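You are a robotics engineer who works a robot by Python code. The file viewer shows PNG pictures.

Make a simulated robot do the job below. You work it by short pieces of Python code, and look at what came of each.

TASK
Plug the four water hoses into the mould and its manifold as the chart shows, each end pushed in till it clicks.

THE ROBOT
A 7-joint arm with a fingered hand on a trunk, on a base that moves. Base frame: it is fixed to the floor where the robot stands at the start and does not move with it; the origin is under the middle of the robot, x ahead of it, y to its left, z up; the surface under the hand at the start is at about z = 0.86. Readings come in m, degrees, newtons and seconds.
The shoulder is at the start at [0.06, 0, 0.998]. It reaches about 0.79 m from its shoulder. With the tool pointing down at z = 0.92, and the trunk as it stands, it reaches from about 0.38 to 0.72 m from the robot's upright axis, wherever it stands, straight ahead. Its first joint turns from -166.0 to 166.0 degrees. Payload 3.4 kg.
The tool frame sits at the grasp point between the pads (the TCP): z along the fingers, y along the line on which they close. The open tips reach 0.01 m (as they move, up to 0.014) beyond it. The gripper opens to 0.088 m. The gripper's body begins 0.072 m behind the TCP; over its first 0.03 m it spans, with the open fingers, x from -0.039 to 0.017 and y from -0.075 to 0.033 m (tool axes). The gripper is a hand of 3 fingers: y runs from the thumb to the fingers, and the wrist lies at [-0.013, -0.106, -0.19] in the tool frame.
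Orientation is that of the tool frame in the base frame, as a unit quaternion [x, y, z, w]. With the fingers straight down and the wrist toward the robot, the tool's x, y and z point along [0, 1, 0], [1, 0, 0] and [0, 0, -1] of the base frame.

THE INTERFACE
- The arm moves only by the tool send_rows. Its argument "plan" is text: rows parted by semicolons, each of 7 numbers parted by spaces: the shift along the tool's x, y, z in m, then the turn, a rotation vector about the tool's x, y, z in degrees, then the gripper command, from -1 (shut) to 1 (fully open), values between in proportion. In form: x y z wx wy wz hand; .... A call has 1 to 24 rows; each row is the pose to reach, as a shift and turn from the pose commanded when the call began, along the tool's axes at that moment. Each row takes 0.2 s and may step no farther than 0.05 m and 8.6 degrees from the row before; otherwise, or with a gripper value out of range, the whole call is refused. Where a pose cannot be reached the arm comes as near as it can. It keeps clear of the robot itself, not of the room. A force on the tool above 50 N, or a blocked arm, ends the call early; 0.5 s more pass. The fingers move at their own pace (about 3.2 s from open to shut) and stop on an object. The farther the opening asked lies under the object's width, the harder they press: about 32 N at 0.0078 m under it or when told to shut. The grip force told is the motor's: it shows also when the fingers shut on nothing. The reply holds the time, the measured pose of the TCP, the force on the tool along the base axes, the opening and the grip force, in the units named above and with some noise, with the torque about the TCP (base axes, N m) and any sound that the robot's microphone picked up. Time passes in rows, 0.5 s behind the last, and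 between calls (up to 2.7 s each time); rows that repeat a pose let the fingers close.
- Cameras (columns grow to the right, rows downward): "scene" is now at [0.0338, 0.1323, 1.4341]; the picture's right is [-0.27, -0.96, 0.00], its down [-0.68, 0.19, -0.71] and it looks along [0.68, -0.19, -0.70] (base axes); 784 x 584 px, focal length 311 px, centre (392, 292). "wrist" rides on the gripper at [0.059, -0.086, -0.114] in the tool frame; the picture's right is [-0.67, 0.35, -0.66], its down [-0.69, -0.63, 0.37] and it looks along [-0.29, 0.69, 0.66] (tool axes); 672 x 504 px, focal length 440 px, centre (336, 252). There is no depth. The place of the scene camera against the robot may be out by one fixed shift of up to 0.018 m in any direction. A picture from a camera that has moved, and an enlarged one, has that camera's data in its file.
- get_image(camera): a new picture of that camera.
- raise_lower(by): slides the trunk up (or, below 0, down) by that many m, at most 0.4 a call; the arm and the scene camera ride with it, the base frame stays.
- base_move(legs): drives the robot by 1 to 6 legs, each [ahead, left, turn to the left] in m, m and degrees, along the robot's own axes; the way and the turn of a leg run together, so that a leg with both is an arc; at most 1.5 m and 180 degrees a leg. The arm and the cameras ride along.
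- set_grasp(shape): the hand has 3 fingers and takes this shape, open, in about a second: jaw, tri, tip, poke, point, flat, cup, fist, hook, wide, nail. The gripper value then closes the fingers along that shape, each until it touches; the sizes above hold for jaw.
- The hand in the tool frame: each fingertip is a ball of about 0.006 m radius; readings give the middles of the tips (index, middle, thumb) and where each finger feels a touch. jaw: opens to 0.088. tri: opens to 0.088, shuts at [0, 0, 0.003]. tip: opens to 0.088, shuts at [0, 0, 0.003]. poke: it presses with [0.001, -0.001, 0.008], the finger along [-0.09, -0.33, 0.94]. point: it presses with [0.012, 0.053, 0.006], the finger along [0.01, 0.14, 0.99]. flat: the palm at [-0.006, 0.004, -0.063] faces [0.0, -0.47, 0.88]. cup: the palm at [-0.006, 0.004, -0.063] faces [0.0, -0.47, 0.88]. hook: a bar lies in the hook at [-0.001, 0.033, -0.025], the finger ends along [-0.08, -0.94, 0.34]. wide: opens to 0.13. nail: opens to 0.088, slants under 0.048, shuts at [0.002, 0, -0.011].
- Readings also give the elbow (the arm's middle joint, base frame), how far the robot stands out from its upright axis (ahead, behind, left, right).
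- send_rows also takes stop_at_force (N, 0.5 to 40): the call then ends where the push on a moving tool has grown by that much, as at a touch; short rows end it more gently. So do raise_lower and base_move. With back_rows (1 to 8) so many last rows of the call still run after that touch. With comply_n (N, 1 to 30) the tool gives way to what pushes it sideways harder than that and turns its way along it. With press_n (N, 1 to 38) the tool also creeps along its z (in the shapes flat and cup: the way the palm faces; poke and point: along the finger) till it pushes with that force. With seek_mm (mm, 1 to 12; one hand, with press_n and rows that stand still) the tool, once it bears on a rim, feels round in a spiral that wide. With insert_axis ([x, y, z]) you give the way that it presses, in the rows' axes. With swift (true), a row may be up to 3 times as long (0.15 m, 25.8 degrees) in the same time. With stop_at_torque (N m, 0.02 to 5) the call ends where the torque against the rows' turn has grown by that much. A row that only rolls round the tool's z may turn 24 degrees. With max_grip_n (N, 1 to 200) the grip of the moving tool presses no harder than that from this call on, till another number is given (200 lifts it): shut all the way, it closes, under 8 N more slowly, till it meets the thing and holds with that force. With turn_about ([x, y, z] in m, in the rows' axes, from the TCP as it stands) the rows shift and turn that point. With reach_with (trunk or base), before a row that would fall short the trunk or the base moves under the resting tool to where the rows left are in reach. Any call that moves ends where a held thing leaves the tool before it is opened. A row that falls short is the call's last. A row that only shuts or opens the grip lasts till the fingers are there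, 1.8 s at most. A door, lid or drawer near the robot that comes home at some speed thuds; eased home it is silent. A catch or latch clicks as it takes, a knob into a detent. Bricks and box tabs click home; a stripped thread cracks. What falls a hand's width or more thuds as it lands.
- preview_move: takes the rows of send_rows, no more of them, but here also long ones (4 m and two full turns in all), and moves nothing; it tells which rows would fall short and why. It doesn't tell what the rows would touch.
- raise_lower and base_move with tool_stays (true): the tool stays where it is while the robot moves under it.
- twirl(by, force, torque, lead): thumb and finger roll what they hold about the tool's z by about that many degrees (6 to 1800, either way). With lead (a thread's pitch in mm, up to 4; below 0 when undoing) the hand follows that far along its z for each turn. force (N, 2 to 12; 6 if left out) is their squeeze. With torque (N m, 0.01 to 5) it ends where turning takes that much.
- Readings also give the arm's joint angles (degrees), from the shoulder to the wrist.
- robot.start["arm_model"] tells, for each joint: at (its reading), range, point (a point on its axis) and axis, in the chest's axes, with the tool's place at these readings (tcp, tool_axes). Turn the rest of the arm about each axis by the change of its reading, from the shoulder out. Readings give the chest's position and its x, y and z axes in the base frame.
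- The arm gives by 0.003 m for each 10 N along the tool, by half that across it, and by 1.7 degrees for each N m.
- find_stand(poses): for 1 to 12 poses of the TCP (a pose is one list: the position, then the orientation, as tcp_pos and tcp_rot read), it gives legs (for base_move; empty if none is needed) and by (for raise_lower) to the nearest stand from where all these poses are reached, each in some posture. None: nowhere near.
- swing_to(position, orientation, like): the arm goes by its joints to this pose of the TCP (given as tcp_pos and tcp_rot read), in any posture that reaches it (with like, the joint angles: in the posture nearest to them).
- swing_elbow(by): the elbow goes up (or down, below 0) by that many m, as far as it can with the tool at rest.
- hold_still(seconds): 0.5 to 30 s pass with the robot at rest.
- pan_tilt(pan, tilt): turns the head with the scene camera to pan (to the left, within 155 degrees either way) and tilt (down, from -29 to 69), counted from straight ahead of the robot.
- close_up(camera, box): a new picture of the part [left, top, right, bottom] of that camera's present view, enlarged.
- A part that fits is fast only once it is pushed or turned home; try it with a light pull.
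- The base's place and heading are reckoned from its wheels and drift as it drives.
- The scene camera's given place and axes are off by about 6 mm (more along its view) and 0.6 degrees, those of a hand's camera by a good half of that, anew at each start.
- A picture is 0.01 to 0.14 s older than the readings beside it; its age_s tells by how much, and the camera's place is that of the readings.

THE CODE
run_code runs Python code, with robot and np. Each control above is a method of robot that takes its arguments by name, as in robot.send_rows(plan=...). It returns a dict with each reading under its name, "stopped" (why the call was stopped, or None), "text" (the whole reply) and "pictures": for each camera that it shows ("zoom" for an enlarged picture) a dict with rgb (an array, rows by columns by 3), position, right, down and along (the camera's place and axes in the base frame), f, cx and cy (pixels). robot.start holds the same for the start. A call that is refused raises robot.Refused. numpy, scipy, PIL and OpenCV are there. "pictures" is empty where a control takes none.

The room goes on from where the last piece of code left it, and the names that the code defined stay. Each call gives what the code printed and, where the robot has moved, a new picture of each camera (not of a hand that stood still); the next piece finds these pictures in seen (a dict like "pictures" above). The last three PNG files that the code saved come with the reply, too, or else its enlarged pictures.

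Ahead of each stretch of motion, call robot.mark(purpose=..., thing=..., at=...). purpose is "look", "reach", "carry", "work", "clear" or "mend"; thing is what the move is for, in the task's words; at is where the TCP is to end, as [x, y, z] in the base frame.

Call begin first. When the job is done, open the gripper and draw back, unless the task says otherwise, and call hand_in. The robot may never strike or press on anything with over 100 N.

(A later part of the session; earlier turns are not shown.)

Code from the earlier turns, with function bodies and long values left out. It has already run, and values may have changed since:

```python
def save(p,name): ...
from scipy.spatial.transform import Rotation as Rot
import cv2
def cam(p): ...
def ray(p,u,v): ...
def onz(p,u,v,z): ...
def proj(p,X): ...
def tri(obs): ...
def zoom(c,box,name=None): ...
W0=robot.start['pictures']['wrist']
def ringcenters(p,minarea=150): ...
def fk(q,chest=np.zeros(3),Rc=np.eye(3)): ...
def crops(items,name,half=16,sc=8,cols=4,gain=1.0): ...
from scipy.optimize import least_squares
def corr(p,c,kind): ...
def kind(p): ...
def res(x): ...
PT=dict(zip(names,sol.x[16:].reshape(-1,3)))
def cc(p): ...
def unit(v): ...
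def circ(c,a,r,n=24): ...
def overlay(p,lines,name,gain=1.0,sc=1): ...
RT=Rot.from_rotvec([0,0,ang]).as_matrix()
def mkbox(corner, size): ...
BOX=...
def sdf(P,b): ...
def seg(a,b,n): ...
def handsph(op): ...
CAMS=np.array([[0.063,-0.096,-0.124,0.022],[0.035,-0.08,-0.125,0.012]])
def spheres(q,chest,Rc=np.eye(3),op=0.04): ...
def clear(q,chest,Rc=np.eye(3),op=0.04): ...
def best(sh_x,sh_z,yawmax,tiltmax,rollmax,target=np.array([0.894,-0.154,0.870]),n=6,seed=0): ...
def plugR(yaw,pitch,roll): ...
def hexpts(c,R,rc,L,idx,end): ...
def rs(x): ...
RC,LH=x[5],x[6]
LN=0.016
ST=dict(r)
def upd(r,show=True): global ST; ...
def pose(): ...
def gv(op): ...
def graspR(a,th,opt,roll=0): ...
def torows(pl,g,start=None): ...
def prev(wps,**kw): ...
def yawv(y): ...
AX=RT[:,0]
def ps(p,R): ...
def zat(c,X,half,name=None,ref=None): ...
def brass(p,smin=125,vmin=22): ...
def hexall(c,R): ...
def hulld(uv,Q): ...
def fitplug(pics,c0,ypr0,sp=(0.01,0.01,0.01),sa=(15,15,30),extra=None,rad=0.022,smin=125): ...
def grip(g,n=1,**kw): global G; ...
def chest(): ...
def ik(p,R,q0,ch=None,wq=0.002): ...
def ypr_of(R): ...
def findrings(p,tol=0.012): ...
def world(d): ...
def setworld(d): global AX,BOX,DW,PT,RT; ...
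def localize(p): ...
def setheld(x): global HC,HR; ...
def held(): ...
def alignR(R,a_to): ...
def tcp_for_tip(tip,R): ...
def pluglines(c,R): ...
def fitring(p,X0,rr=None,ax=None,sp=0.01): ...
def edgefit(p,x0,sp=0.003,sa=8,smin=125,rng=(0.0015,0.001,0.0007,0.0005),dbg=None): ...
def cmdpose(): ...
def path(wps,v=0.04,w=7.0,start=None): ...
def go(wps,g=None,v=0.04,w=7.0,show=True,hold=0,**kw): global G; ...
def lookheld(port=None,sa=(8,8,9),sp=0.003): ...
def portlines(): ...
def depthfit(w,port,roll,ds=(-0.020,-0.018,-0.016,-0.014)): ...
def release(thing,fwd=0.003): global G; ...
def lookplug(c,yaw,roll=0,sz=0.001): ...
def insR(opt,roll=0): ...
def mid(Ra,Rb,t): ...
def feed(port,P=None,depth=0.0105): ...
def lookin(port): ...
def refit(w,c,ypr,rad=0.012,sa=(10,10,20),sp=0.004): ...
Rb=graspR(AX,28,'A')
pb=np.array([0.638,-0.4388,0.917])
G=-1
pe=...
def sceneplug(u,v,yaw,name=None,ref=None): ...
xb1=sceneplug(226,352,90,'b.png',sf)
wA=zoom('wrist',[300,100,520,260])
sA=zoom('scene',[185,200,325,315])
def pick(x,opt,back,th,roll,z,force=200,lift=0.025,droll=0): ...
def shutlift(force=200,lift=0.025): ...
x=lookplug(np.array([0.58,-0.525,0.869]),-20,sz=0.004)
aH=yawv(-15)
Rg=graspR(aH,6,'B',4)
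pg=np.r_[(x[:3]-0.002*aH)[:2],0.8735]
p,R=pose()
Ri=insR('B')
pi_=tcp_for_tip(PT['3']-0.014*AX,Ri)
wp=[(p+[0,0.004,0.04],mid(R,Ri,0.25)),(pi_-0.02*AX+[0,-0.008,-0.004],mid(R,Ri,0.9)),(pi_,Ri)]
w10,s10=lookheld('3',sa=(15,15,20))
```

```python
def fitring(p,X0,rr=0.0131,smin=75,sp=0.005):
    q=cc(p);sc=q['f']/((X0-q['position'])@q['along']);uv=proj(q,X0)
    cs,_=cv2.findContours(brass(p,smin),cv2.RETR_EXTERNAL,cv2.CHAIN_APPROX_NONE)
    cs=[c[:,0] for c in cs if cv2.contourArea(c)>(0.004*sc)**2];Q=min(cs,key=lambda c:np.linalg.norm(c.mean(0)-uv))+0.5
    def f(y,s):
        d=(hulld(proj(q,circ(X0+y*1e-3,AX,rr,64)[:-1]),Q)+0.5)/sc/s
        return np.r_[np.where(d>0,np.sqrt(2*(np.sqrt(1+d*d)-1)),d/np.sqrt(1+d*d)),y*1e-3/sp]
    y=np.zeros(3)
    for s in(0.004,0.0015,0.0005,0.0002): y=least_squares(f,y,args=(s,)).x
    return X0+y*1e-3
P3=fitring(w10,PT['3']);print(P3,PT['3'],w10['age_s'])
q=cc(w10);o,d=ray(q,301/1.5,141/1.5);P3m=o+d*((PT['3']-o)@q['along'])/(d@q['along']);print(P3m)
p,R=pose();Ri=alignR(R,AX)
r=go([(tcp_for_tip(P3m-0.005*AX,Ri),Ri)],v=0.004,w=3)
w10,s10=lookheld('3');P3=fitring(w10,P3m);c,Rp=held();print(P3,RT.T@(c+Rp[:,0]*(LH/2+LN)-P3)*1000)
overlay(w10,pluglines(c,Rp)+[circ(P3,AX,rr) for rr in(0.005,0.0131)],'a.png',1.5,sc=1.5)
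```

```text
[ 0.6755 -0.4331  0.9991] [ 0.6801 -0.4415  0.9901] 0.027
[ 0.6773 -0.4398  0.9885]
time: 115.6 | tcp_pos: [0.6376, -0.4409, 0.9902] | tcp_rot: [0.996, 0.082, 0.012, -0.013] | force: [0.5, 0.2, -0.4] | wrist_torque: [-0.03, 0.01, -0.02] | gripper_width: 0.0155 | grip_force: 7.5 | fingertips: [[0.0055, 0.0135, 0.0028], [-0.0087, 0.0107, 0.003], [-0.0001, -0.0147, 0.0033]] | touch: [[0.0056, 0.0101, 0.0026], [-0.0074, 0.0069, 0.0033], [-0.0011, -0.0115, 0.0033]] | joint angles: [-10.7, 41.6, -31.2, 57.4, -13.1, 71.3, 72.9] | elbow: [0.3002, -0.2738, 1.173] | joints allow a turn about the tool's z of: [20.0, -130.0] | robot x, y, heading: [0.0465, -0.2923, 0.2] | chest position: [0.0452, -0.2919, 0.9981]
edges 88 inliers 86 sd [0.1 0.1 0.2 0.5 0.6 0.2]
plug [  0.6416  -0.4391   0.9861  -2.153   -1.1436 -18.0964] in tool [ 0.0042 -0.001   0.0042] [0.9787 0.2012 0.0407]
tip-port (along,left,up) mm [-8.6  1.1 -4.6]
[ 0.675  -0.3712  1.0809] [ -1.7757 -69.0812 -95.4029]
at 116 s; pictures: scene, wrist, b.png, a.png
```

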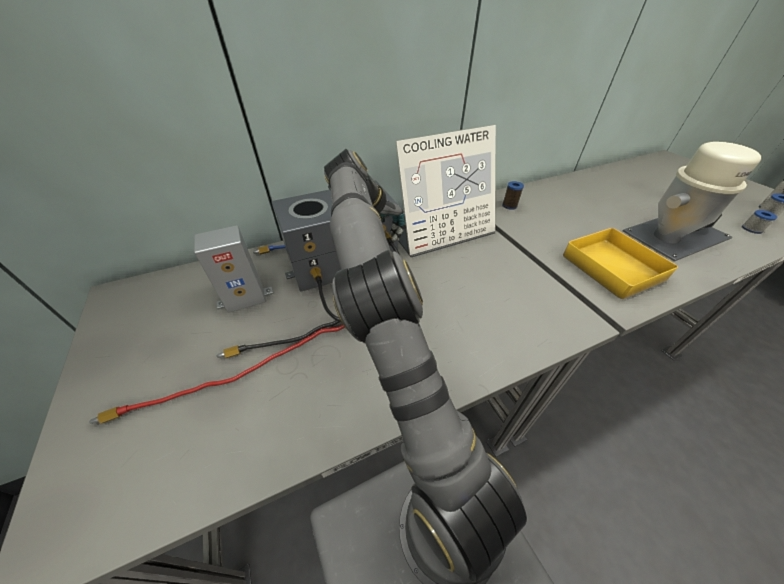

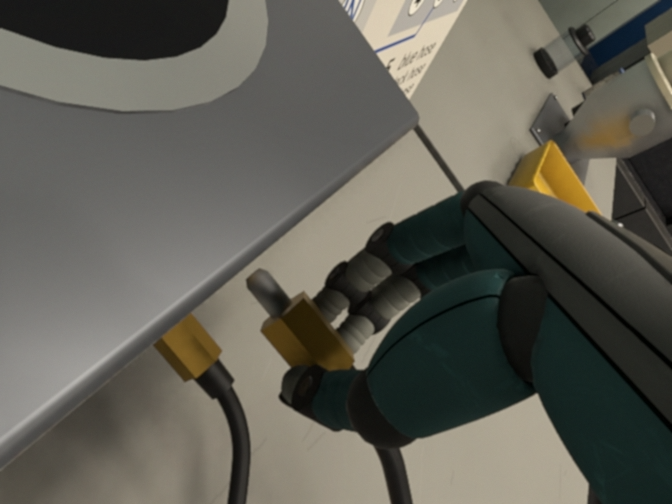

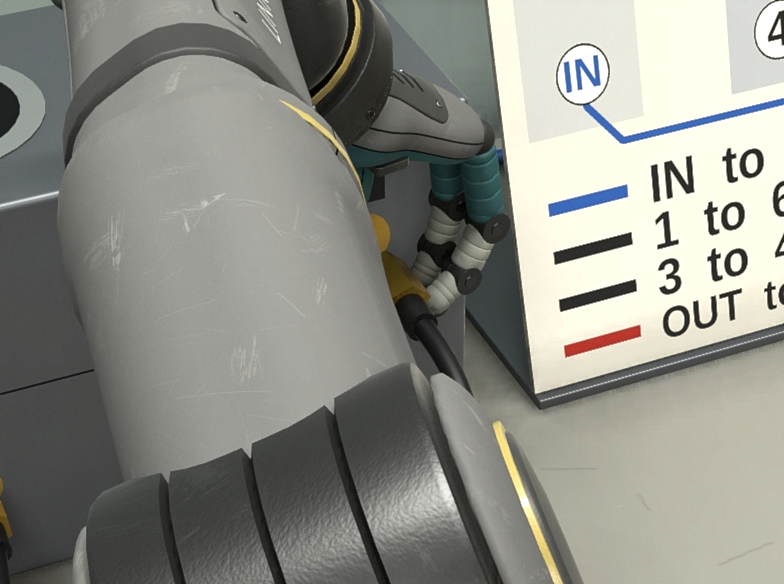

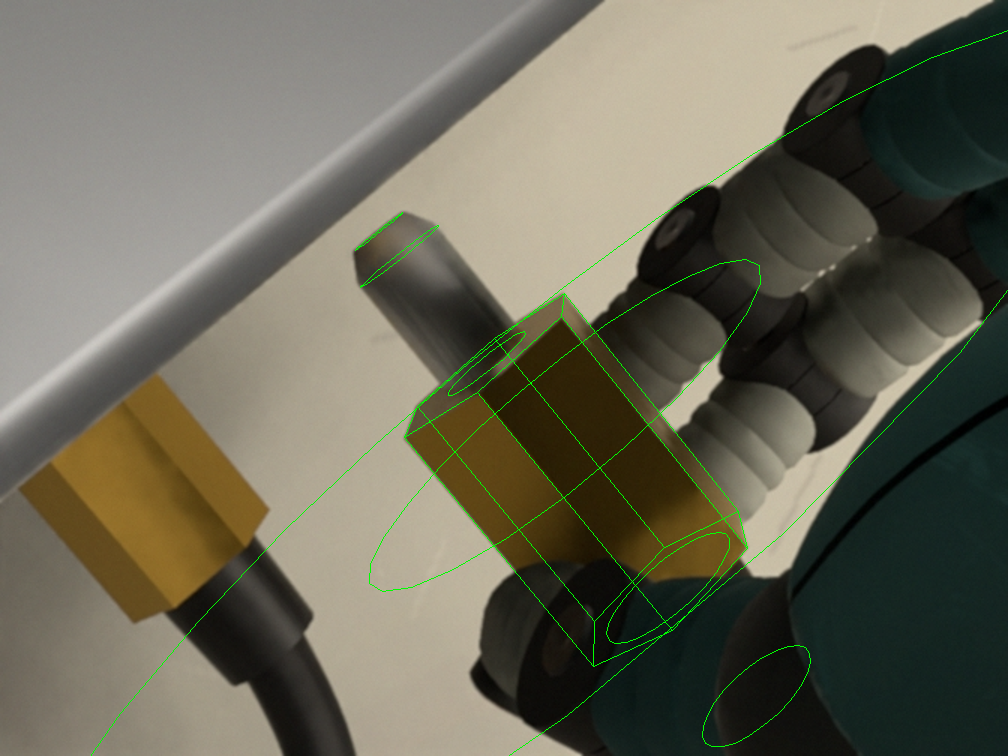

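```python
HC=np.array([0.0043,-0.0013,0.0037]);a=unit([0.98,0.197,0.033]);HR=Rot.align_vectors([a],[HR[:,0]])[0].as_matrix()@HR
def feed(port,P=None,depth=0.0115,f=3.5):
    P=PT[port] if P is None else P
    p,R=pose();Ri=alignR(R,AX);pe=tcp_for_tip(P+depth*AX,Ri)
    robot.mark(purpose='work',thing='push the hose end into port %s till it clicks'%port,at=(pe+0.005*AX).tolist())
    return go([(tcp_for_tip(P-0.003*AX,Ri),Ri),(pe,Ri)],v=0.002,w=1.5,stop_at_force=f)
r=feed('3',P3m)
w10,s10=lookheld('3');c,Rp=held();print(RT.T@(c+Rp[:,0]*(LH/2+LN)-P3m)*1000)
```

```text
time: 117.9 | tcp_pos: [0.6516, -0.4414, 0.9903] | tcp_rot: [0.996, 0.087, 0.016, -0.011] | force: [2.1, -0.4, 0.2] | wrist_torque: [-0.03, 0.0, 0.0] | gripper_width: 0.0165 | grip_force: 8.5 | fingertips: [[0.0049, 0.0138, 0.0032], [-0.0087, 0.0107, 0.003], [0.0006, -0.0136, 0.0025]] | touch: [[0.0045, 0.01, 0.0015], [-0.0083, 0.0068, 0.003], [0.0007, -0.0096, 0.0021]] | joint angles: [-9.1, 44.6, -30.6, 52.1, -12.3, 72.5, 72.1] | elbow: [0.3105, -0.2786, 1.1624] | joints allow a turn about the tool's z of: [10.0, -130.0] | robot x, y, heading: [0.0465, -0.2923, 0.2] | chest position: [0.0455, -0.2919, 0.9981] | stopped in row 9: the force on the tool changed by as much as was asked; the commanded pose now lies on the row's line, as far along as the tool got
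STOPPED stopped in row 9: the force on the tool changed by as much as was asked; the commanded pose now lies on the row's line, as far along as the tool got
edges 134 inliers 118 sd [0.1 0.2 0.3 0.2 0.2 0.2]
plug [  0.6498  -0.4391   0.9878  -7.0689  -3.6468 -22.3491] in tool [-0.0015 -0.0025  0.0025] [0.9515 0.2941 0.0902]
tip-port (along,left,up) mm [-0.6 -1.3 -4.2]
[ 2.155  -2.9208 -2.5634]
at 118 s; pictures: scene, wrist, a.png, b.png
```

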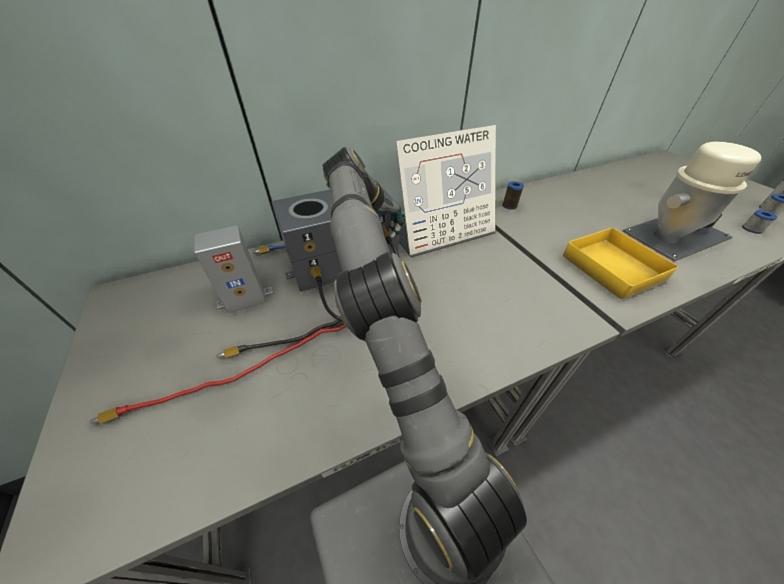

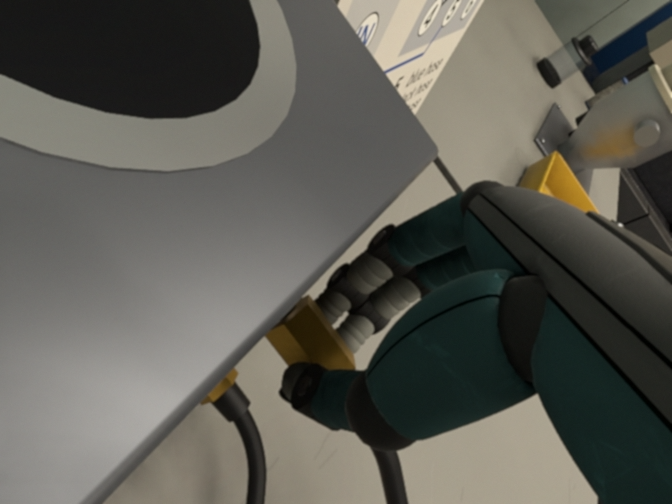

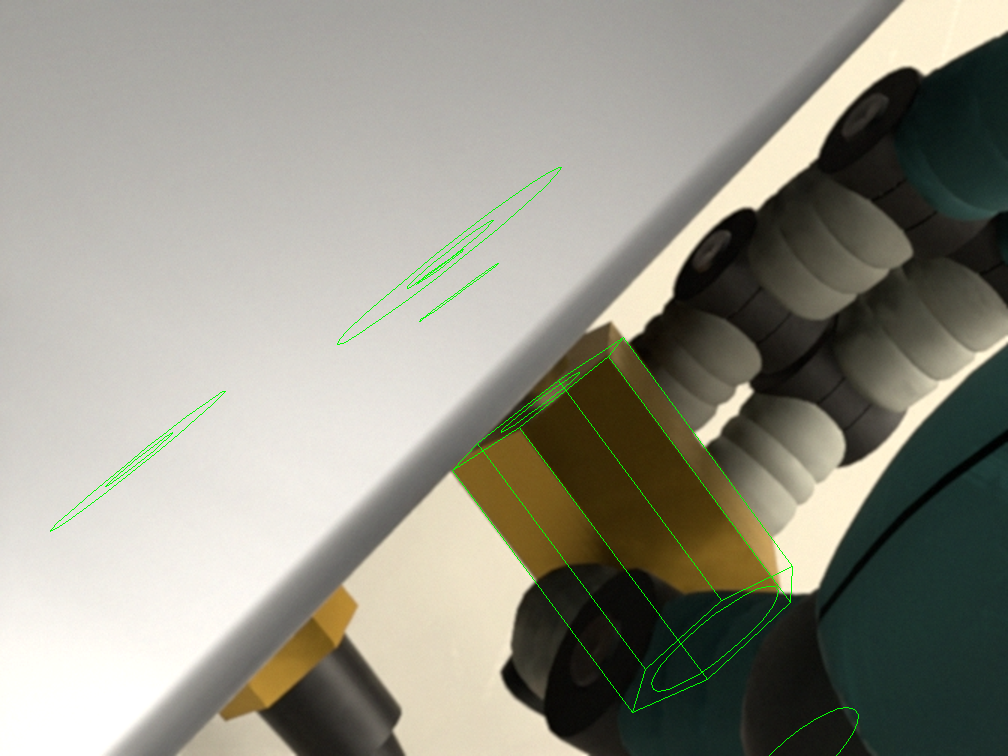

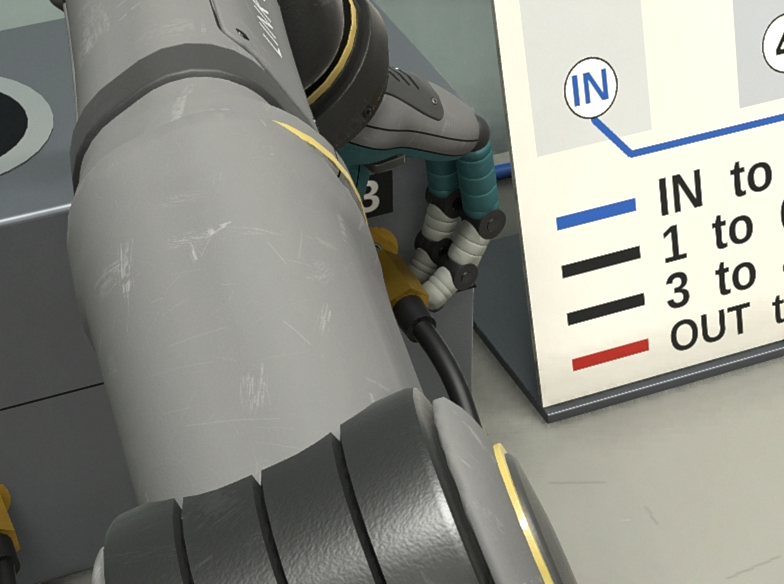

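```python
p,R=pose()
x=edgefit(w10,np.r_[p+R@[0.0033,-0.0008,0.0035],-2,0,-19],sp=0.0015,sa=4);setheld(x);c,Rp=held();print(x,HC,RT.T@(c+Rp[:,0]*(LH/2+LN)-P3m)*1000)
pc,Rc=cmdpose();print(pc)
r=go([(pc+0.0065*AX,None)],v=0.002,stop_at_force=8,max_grip_n=10)
c,Rp=held();w10=zat('wrist',c,120);x=edgefit(w10,np.r_[c,ypr_of(Rp)],sp=0.0015,sa=4);setheld(x);c,Rp=held();print(x,HC,RT.T@(c+Rp[:,0]*(LH/2+LN)-P3m)*1000)
overlay(w10,pluglines(c,Rp),'a.png',1.5,sc=1.3);s10=zat('scene',c,66,'b.png')
```

```text
edges 105 inliers 103 sd [0.1 0.2 0.2 0.3 0.4 0.2]
[  0.6517  -0.4397   0.9873  -2.6498   1.597  -22.2668] [ 0.0003 -0.0016  0.0031] [ 4.3105 -1.182  -0.3775]
[ 0.6507 -0.441   0.992 ]
time: 119.1 | tcp_pos: [0.6553, -0.4422, 0.9927] | tcp_rot: [0.996, 0.085, 0.015, -0.011] | force: [-4.0, -1.2, -0.5] | wrist_torque: [-0.02, 0.03, -0.01] | gripper_width: 0.0149 | grip_force: 9.9 | fingertips: [[0.0052, 0.0125, 0.0034], [-0.0087, 0.0107, 0.003], [-0.0013, -0.0144, 0.0014]] | touch: [[0.0055, 0.01, 0.0026], [-0.0095, 0.0073, 0.0029], [-0.002, -0.0094, 0.0027]] | joint angles: [-8.1, 46.6, -30.3, 48.5, -11.7, 74.2, 71.7] | elbow: [0.3157, -0.2822, 1.1555] | joints allow a turn about the tool's z of: [10.0, -130.0] | robot x, y, heading: [0.0464, -0.2924, 0.2] | chest position: [0.0448, -0.2921, 0.9981]
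edges 80 inliers 80 sd [0.2 0.2 0.3 1.  1.3 0.2]
[  0.6556  -0.4411   0.9879  -0.7389   2.5085 -23.9185] [ 0.0003 -0.0009  0.0048] [ 8.1695 -1.4966  0.7534]
at 119 s; pictures: scene, wrist, a.png, b.png
```

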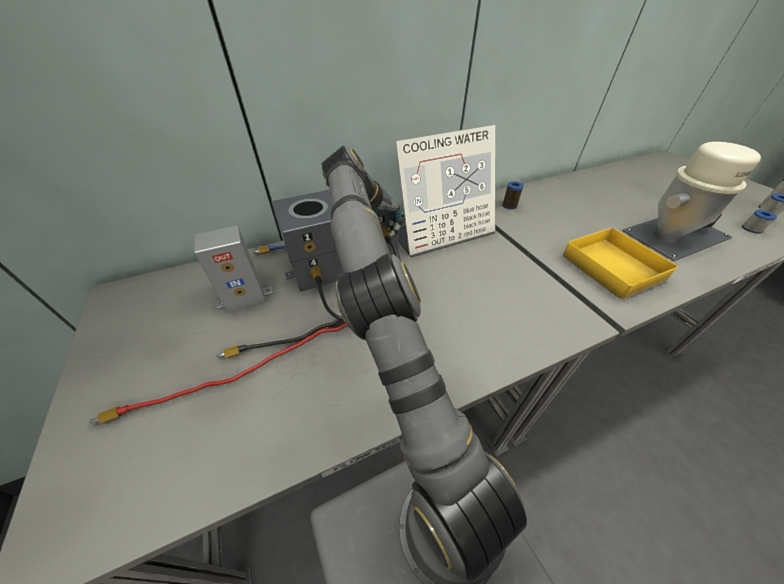

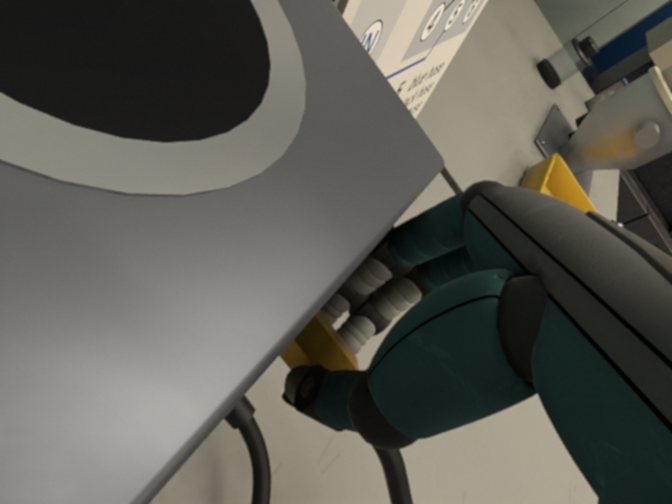

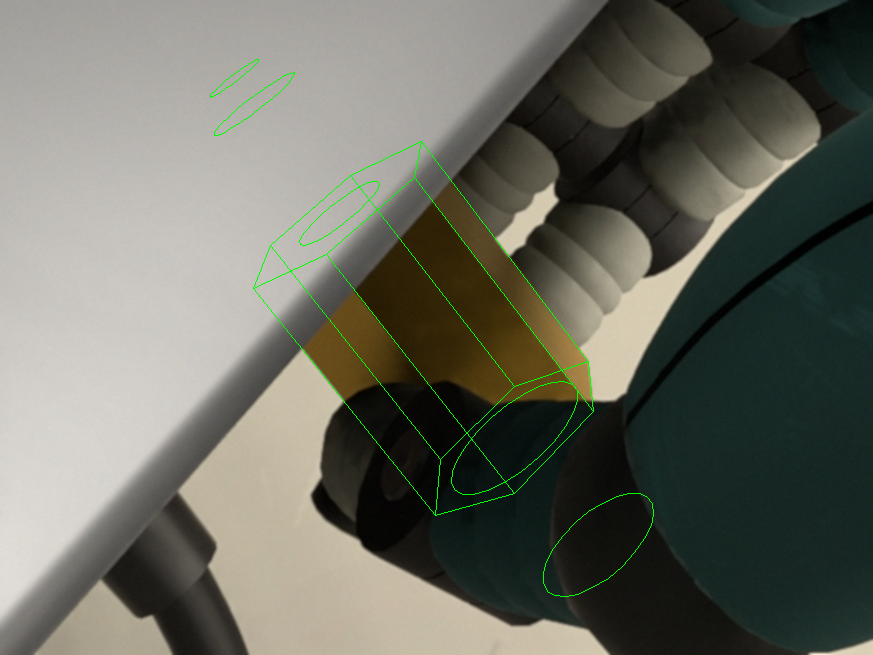

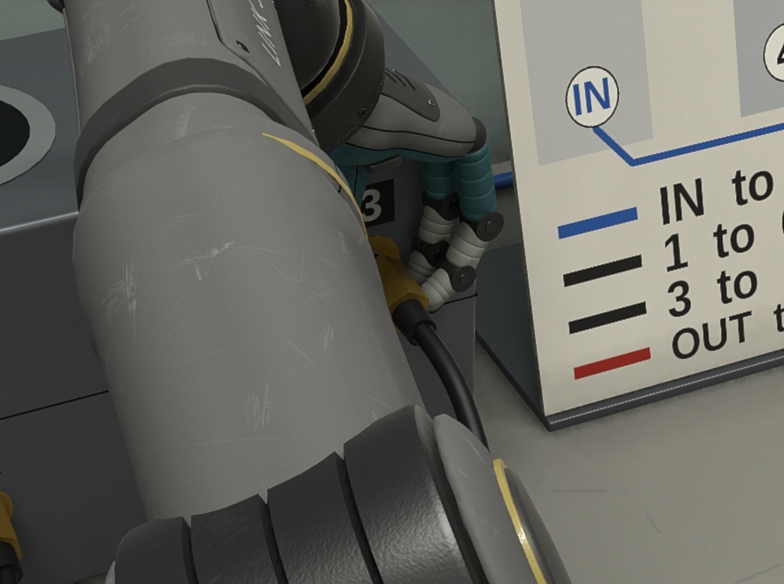

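```python
def slideback(port,opt,th,back,dz,roll=0):
    global G,pb,Rb
    c,Rp=held();Rb=graspR(AX,th,opt,roll);up=-unit(Rb[:,2]-AX*(Rb[:,2]@AX))
    pb=c-back*AX+dz*up+0.001*Rb[:,1]
    st=cmdpose();G=gv(0.026);p0=st[0]-0.002*AX
    pl=[(p0,st[1])]*2+path([(pb,Rb)],v=0.007,w=4,start=(p0,st[1]))
    r=upd(robot.send_rows(plan=torows(pl,G,st)))
    w=zat('wrist',c-0.008*AX,120);x=refit(w,c,ypr_of(Rp),sa=(5,5,9),sp=0.003);setheld(x);c,Rp=held()
    print(x,'in tool',HC,HR[:,0],'axis at tool x=0:',HC-HR[:,0]*HC[0]/HR[0,0],'tip-port',(RT.T@(c+Rp[:,0]*(LH/2+LN)-PT[port])*1000).round(1))
    overlay(w,pluglines(c,Rp)+portlines(),'a.png',1.6,sc=1.3)
slideback('3','B',10,0.0235,0.0015)
```

```text
time: 121.1 | tcp_pos: [0.6325, -0.4418, 0.9911] | tcp_rot: [0.996, -0.012, 0.087, 0.001] | force: [0.6, -1.0, -0.5] | wrist_torque: [-0.03, -0.04, -0.02] | gripper_width: 0.0251 | grip_force: 0.0 | fingertips: [[0.0052, 0.0189, 0.0024], [-0.0096, 0.0189, 0.0035], [-0.0003, -0.0188, 0.003]] | joint angles: [-16.7, 38.0, -35.9, 66.3, -15.2, 66.7, 88.9] | elbow: [0.2859, -0.2602, 1.1863] | joints allow a turn about the tool's z of: [30.0, -160.0] | robot x, y, heading: [0.0465, -0.2923, 0.2] | chest position: [0.0451, -0.2918, 0.9981]
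edges 147 inliers 144 sd [0.  0.1 0.1 0.2 0.3 0.2]
[  0.6543  -0.4379   0.9874  -0.7089   5.0864 -24.3161] in tool [ 0.0207 -0.0044  0.0074] [ 0.9963 -0.0117  0.0854] axis at tool x=0: [ 0.     -0.0042  0.0056] tip-port [ 3.9  3.3 -0.1]
at 121 s; pictures: scene, wrist, a.png
```

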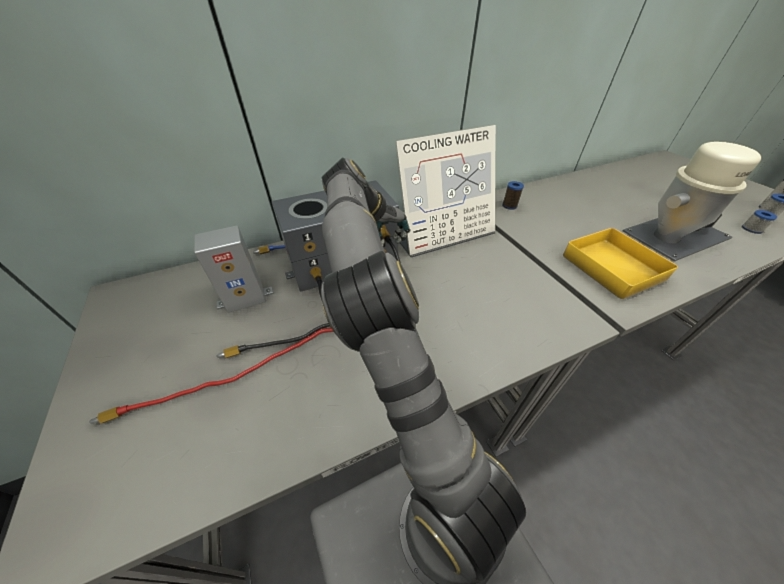

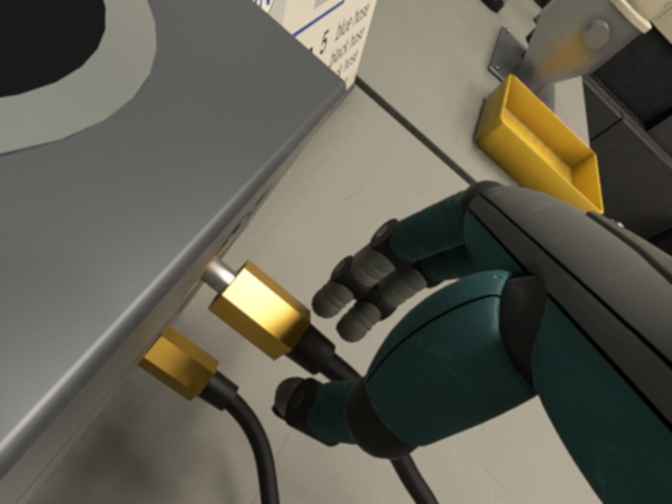

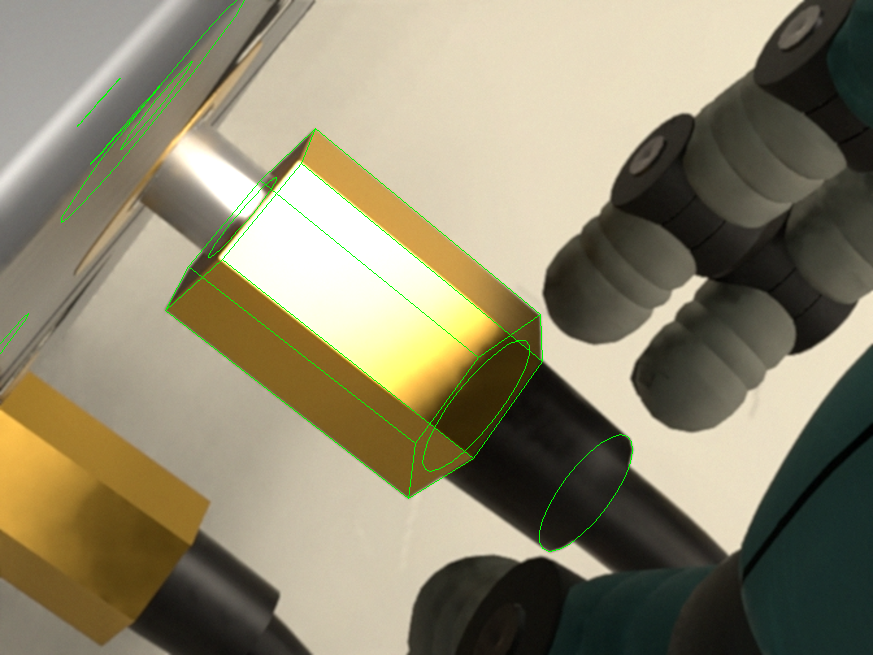

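```python
def pushhome(port,back,zc=0.002,extra=0.0125):
    global G,pe
    c,Rp=held();a=Rp[:,0];mouth=c+a*(LH/2+LN-0.004);S=c-a*back
    g0=S+0.001*Rb[:,1]-zc*Rb[:,2];g0-=AX*((g0-S)@AX)
    lev=(mouth-S)-AX*((mouth-S)@AX)
    G=-1;r=upd(robot.send_rows(plan=torows([(g0,Rb)]*3,G,cmdpose()),max_grip_n=200))
    if ST['gripper_width']<0.002: return r
    robot.mark(purpose='work',thing='push the hose end into port %s till it clicks'%port,at=(g0+lev+(GAP+0.004)*AX).tolist())
    pe=g0+lev+GAP*AX
    r=go([(g0+lev+0.003*AX,Rb),(pe+extra*AX,Rb)],v=0.004,stop_at_force=36)
    return r
def pull(port,d=0.001):
    robot.mark(purpose='work',thing='light pull on the hose end in port %s'%port,at=(pe-d*AX).tolist())
    return go([(pe-d*AX,Rb)],v=0.006)
def lookport(port):
    w=zat('wrist',PT[port]-0.025*AX,140);overlay(w,[],'a.png',1.5,sc=1.2);zat('scene',PT[port]-0.02*AX,66,'b.png')
GAP=0.0085
r=pushhome('3',0.023)
if 'snap' in r['text']: r=pull('3')
lookport('3')
```

```text
time: 122.3 | tcp_pos: [0.6309, -0.439, 0.9888] | tcp_rot: [0.996, -0.011, 0.088, 0.002] | force: [-1.6, -1.2, 0.7] | mean force: [-0.11, -0.31, 0.12] | wrist_torque: [0.0, -0.03, 0.04] | gripper_width: 0.0085 | grip_force: 23.1 | fingertips: [[0.0047, 0.0111, 0.0039], [-0.0106, 0.0058, 0.0051], [0.0001, -0.0144, 0.003]] | touch: [-, -, [-0.0001, -0.0094, 0.0025]] | joint angles: [-17.1, 37.9, -35.9, 66.7, -15.4, 66.6, 89.3] | elbow: [0.2838, -0.2594, 1.1873] | joints allow a turn about the tool's z of: [30.0, -170.0] | robot x, y, heading: [0.0465, -0.2924, 0.2] | chest position: [0.0451, -0.2919, 0.9981]
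time: 124.4 | tcp_pos: [0.6408, -0.4416, 0.9934] | tcp_rot: [0.996, -0.015, 0.083, 0.003] | force: [-26.6, 0.6, 4.2] | wrist_torque: [0.01, 0.14, 0.02] | gripper_width: 0.0026 | grip_force: 32.2 | fingertips: [[0.0032, 0.0079, 0.0033], [-0.0113, 0.0074, 0.0043], [-0.0011, -0.0118, 0.0025]] | touch: [[0.0049, 0.0058, 0.0037], -, [-0.0015, -0.0084, 0.0025]] | joint angles: [-13.8, 42.7, -34.7, 58.2, -13.5, 70.6, 87.6] | elbow: [0.2991, -0.2673, 1.1692] | joints allow a turn about the tool's z of: [20.0, -150.0] | robot x, y, heading: [0.0463, -0.2923, 0.2] | chest position: [0.0413, -0.2926, 0.998] | heard: snap
time: 125.4 | tcp_pos: [0.6405, -0.4409, 0.9925] | tcp_rot: [0.996, -0.013, 0.088, 0.004] | force: [-0.2, -4.4, 2.3] | wrist_torque: [-0.02, 0.0, -0.01] | gripper_width: 0.0027 | grip_force: 32.1 | fingertips: [[0.0054, 0.0079, 0.0029], [-0.0113, 0.0074, 0.0043], [-0.0011, -0.0118, 0.0025]] | touch: [[0.0048, 0.0052, 0.004], -, [-0.0007, -0.0069, 0.0033]] | joint angles: [-15.5, 40.1, -35.4, 62.4, -14.5, 68.5, 88.5] | elbow: [0.2905, -0.263, 1.1811] | joints allow a turn about the tool's z of: [20.0, -160.0] | robot x, y, heading: [0.0469, -0.2924, 0.2] | chest position: [0.0451, -0.2924, 0.998]
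at 125 s; pictures: scene, wrist, a.png, b.png
```

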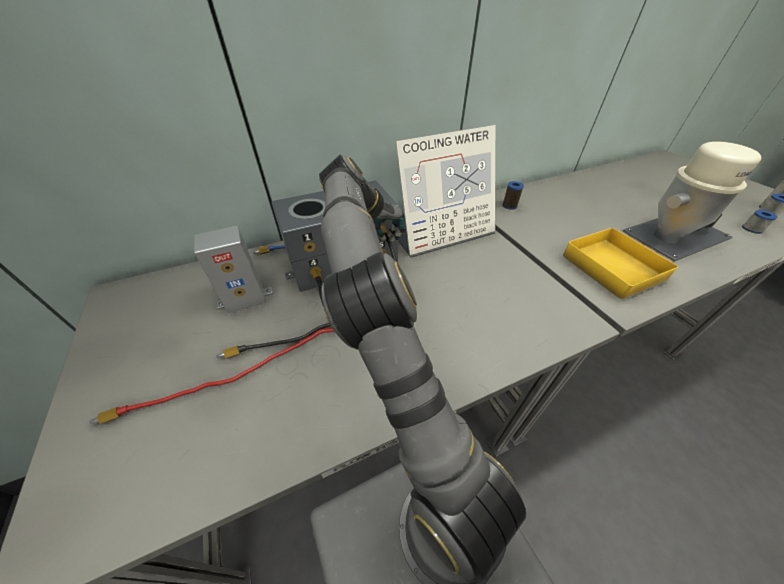

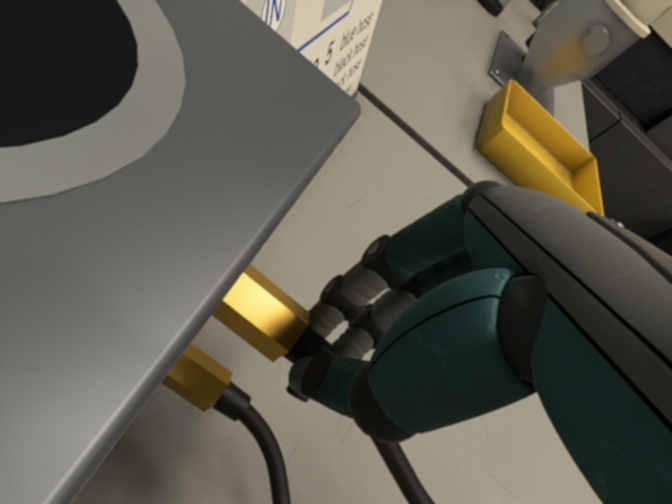

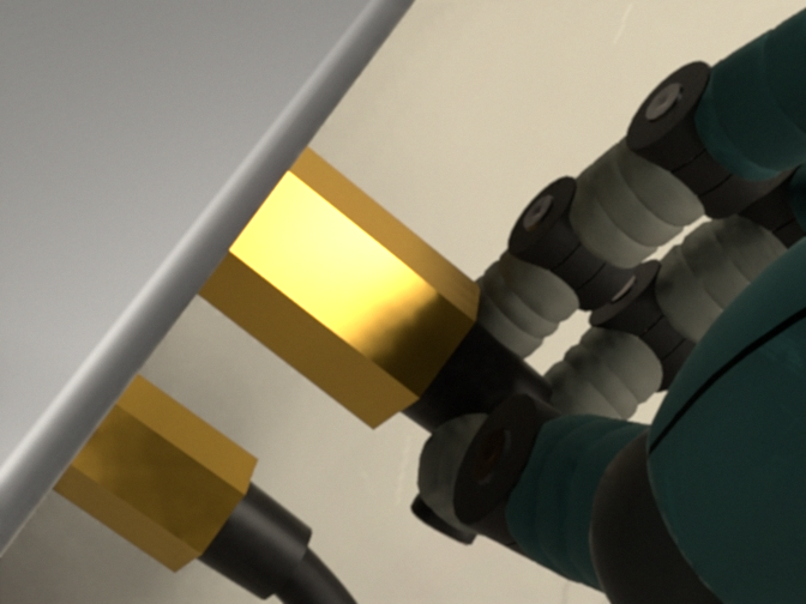

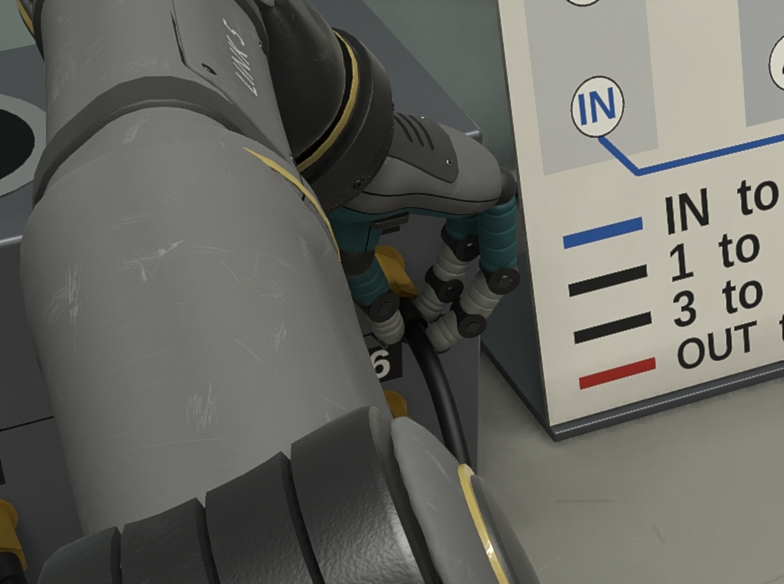

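```python
r=pull('3',0.004)
if ST['force'][0]>3:
    release('black hose end in port 3');p,R=pose()
    cP=xb1[:3].copy();aP=yawv(xb1[3]);Rg=graspR(aP,12,'B',2)
    robot.mark(purpose='reach',thing='second black hose, end for port 1',at=cP.tolist())
    r=go([(p+[-0.012,0,0.035],R),([0.58,-0.24,1.01],mid(R,Rg,0.5)),(cP+[0,0,0.055],Rg)])
    x=lookplug(cP,xb1[3],xb1[5],sz=0.002)
```

```text
time: 126.0 | tcp_pos: [0.6398, -0.4405, 0.9928] | tcp_rot: [0.996, -0.012, 0.089, 0.004] | force: [5.9, -3.3, 2.2] | wrist_torque: [0.01, -0.03, 0.0] | gripper_width: 0.0027 | grip_force: 32.4 | fingertips: [[0.0054, 0.0079, 0.0029], [-0.0113, 0.0074, 0.0043], [-0.0011, -0.0118, 0.0025]] | touch: [[0.0047, 0.0054, 0.0038], -, [-0.0013, -0.0084, 0.0034]] | joint angles: [-15.9, 39.5, -35.5, 63.3, -14.7, 68.0, 88.7] | elbow: [0.2903, -0.2614, 1.1815] | joints allow a turn about the tool's z of: [20.0, -160.0] | robot x, y, heading: [0.0466, -0.2924, 0.2] | chest position: [0.0457, -0.2928, 0.9983]
time: 130.8 | tcp_pos: [0.5611, -0.0357, 0.9264] | tcp_rot: [0.714, 0.692, 0.065, -0.085] | force: [-0.1, -0.1, -0.7] | wrist_torque: [0.01, -0.02, -0.02] | gripper_width: 0.0332 | grip_force: 0.0 | fingertips: [[0.0047, 0.022, 0.0029], [-0.0101, 0.0214, 0.003], [-0.0003, -0.0234, 0.0034]] | joint angles: [-37.4, 20.3, -8.5, 98.5, -14.5, 26.5, 47.2] | elbow: [0.2045, -0.22, 1.2349] | joints allow a turn about the tool's z of: [90.0, -130.0] | robot x, y, heading: [0.0465, -0.2923, 0.2] | chest position: [0.044, -0.2915, 0.9987]
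edges 100 inliers 95 sd [0.1 0.1 0.4 0.2 0.5 0.2]
plug on table [ 0.5598 -0.0383  0.8651 84.0376 -8.7549  1.9086]
at 131 s; pictures: scene, wrist, a.png
```

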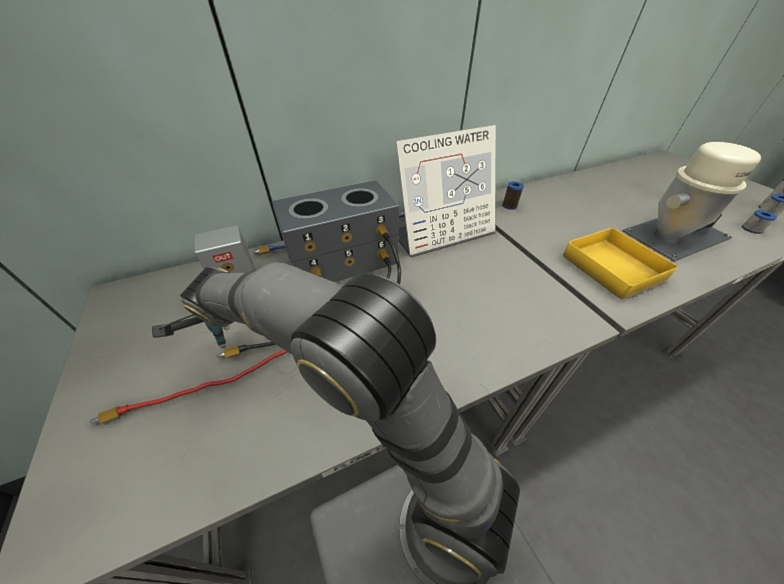

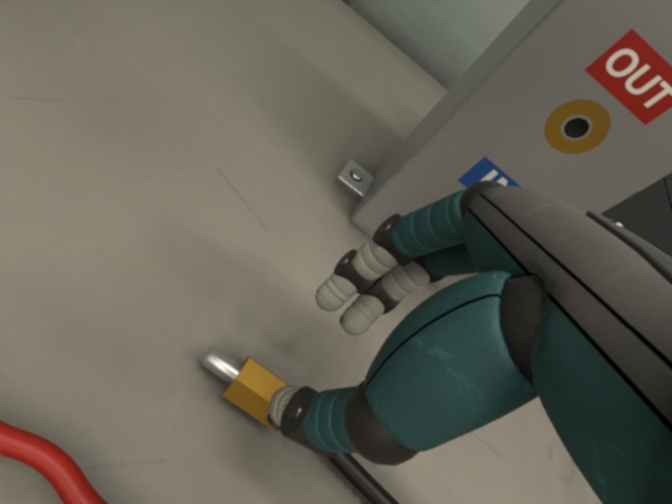

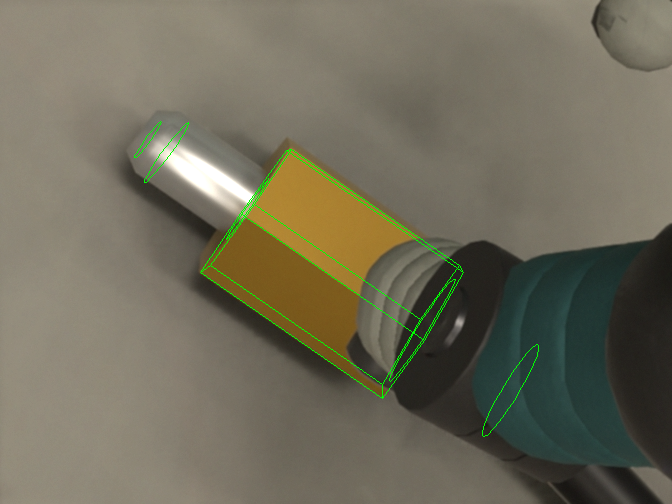

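```python
def lookplug(c,yaw,roll=0,sz=0.0007):
    w=zat('wrist',c,100);best_=None
    x=fitplug([w],c,[yaw,0,roll],sp=(.01,.01,0.0002),sa=(10,0.2,12));x[2]=c[2];x[4]=0
    x=edgefit(w,x,sp=(.003,.003,0.0002),sa=(3,0.2,5),rng=(0.003,0.002,0.001));x=edgefit(w,x,sp=(.003,.003,sz),sa=(3,1,5),rng=(0.001,0.0006));print('plug on table',x)
    overlay(w,pluglines(x[:3],plugR(*x[3:])),'a.png',1.4);return x
xb1=lookplug(cP,88,-5)
def wristcam(p,quat):
    R=Rot.from_quat(quat).as_matrix();R0_=Rot.from_quat(robot.start['tcp_rot']).as_matrix();q=cc(W0);M=R@R0_.T
    return dict(position=np.array(p)+M@(q['position']-robot.start['tcp_pos']),right=M@q['right'],down=M@q['down'],along=M@q['along'],f=q['f'],cx=q['cx'],cy=q['cy'])
wq=wristcam([0.4781,-0.2564,0.9342],[0.011,0.985,-0.001,0.174])
def ony(q,u,v,y):
    o,d=ray(q,u,v);return o+d*(y-o[1])/d[1]
for uv in((452,433),(452,447),(510,446),(565,459)): print('red pipe',ony(wq,*uv,-0.083))
for uv in((295/1.5,482/1.5),(420/1.5,460/1.5),(712/1.5,385/1.5)): print('pipes',ony(cc(wA),*uv,-0.083))
xblue=fitplug([sA],np.array([0.894,-0.157,0.868]),[95,0,0],sp=(.02,.02,.0002),sa=(20,0.3,5),rad=0.025);xblue=edgefit(sA,xblue,sp=(.003,.003,.0002),sa=(5,.3,5));print(xblue)
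p_,R_,P_,A_=fk(ST['joint angles'],*chest());W=P_[5]
s4=zat('scene',W+[0.03,0.03,-0.05],80)
L=[circ(W+s*0.031*A_[5],A_[5],0.027) for s in(-1,1)]+[circ(W-d*A_[4],A_[4],0.031) for d in(0.05,0.15)]+[circ(W+d*A_[6],A_[6],0.031) for d in(0.06,0.1)]
cm=p_+R_@CAMS[0,:3];L.append(circ(cm,cm-s4['position'],0.017))
overlay(s4,L,'b.png',1.4,sc=1.3)
```

```text
edges 111 inliers 94 sd [0.1 0.1 0.2 0.3 0.2 0.3]
edges 102 inliers 86 sd [0.2 0.1 0.5 0.3 0.6 0.2]
plug on table [ 0.5591 -0.0387  0.8667 87.2886 -1.3578  2.6931]
red pipe [ 0.845  -0.083   0.8486]
red pipe [ 0.8773 -0.083   0.8395]
red pipe [ 0.8595 -0.083   0.9085]
red pipe [ 0.8735 -0.083   0.9602]
pipes [ 0.8119 -0.083   0.865 ]
pipes [ 0.8131 -0.083   0.9023]
pipes [ 0.8074 -0.083   0.9837]
edges 185 inliers 132 sd [0.3 0.  0.2 0.1 0.1 0.2]
[ 0.894  -0.1577  0.868  89.8948  0.771   0.5847]
at 131 s; pictures: a.png, b.png
```

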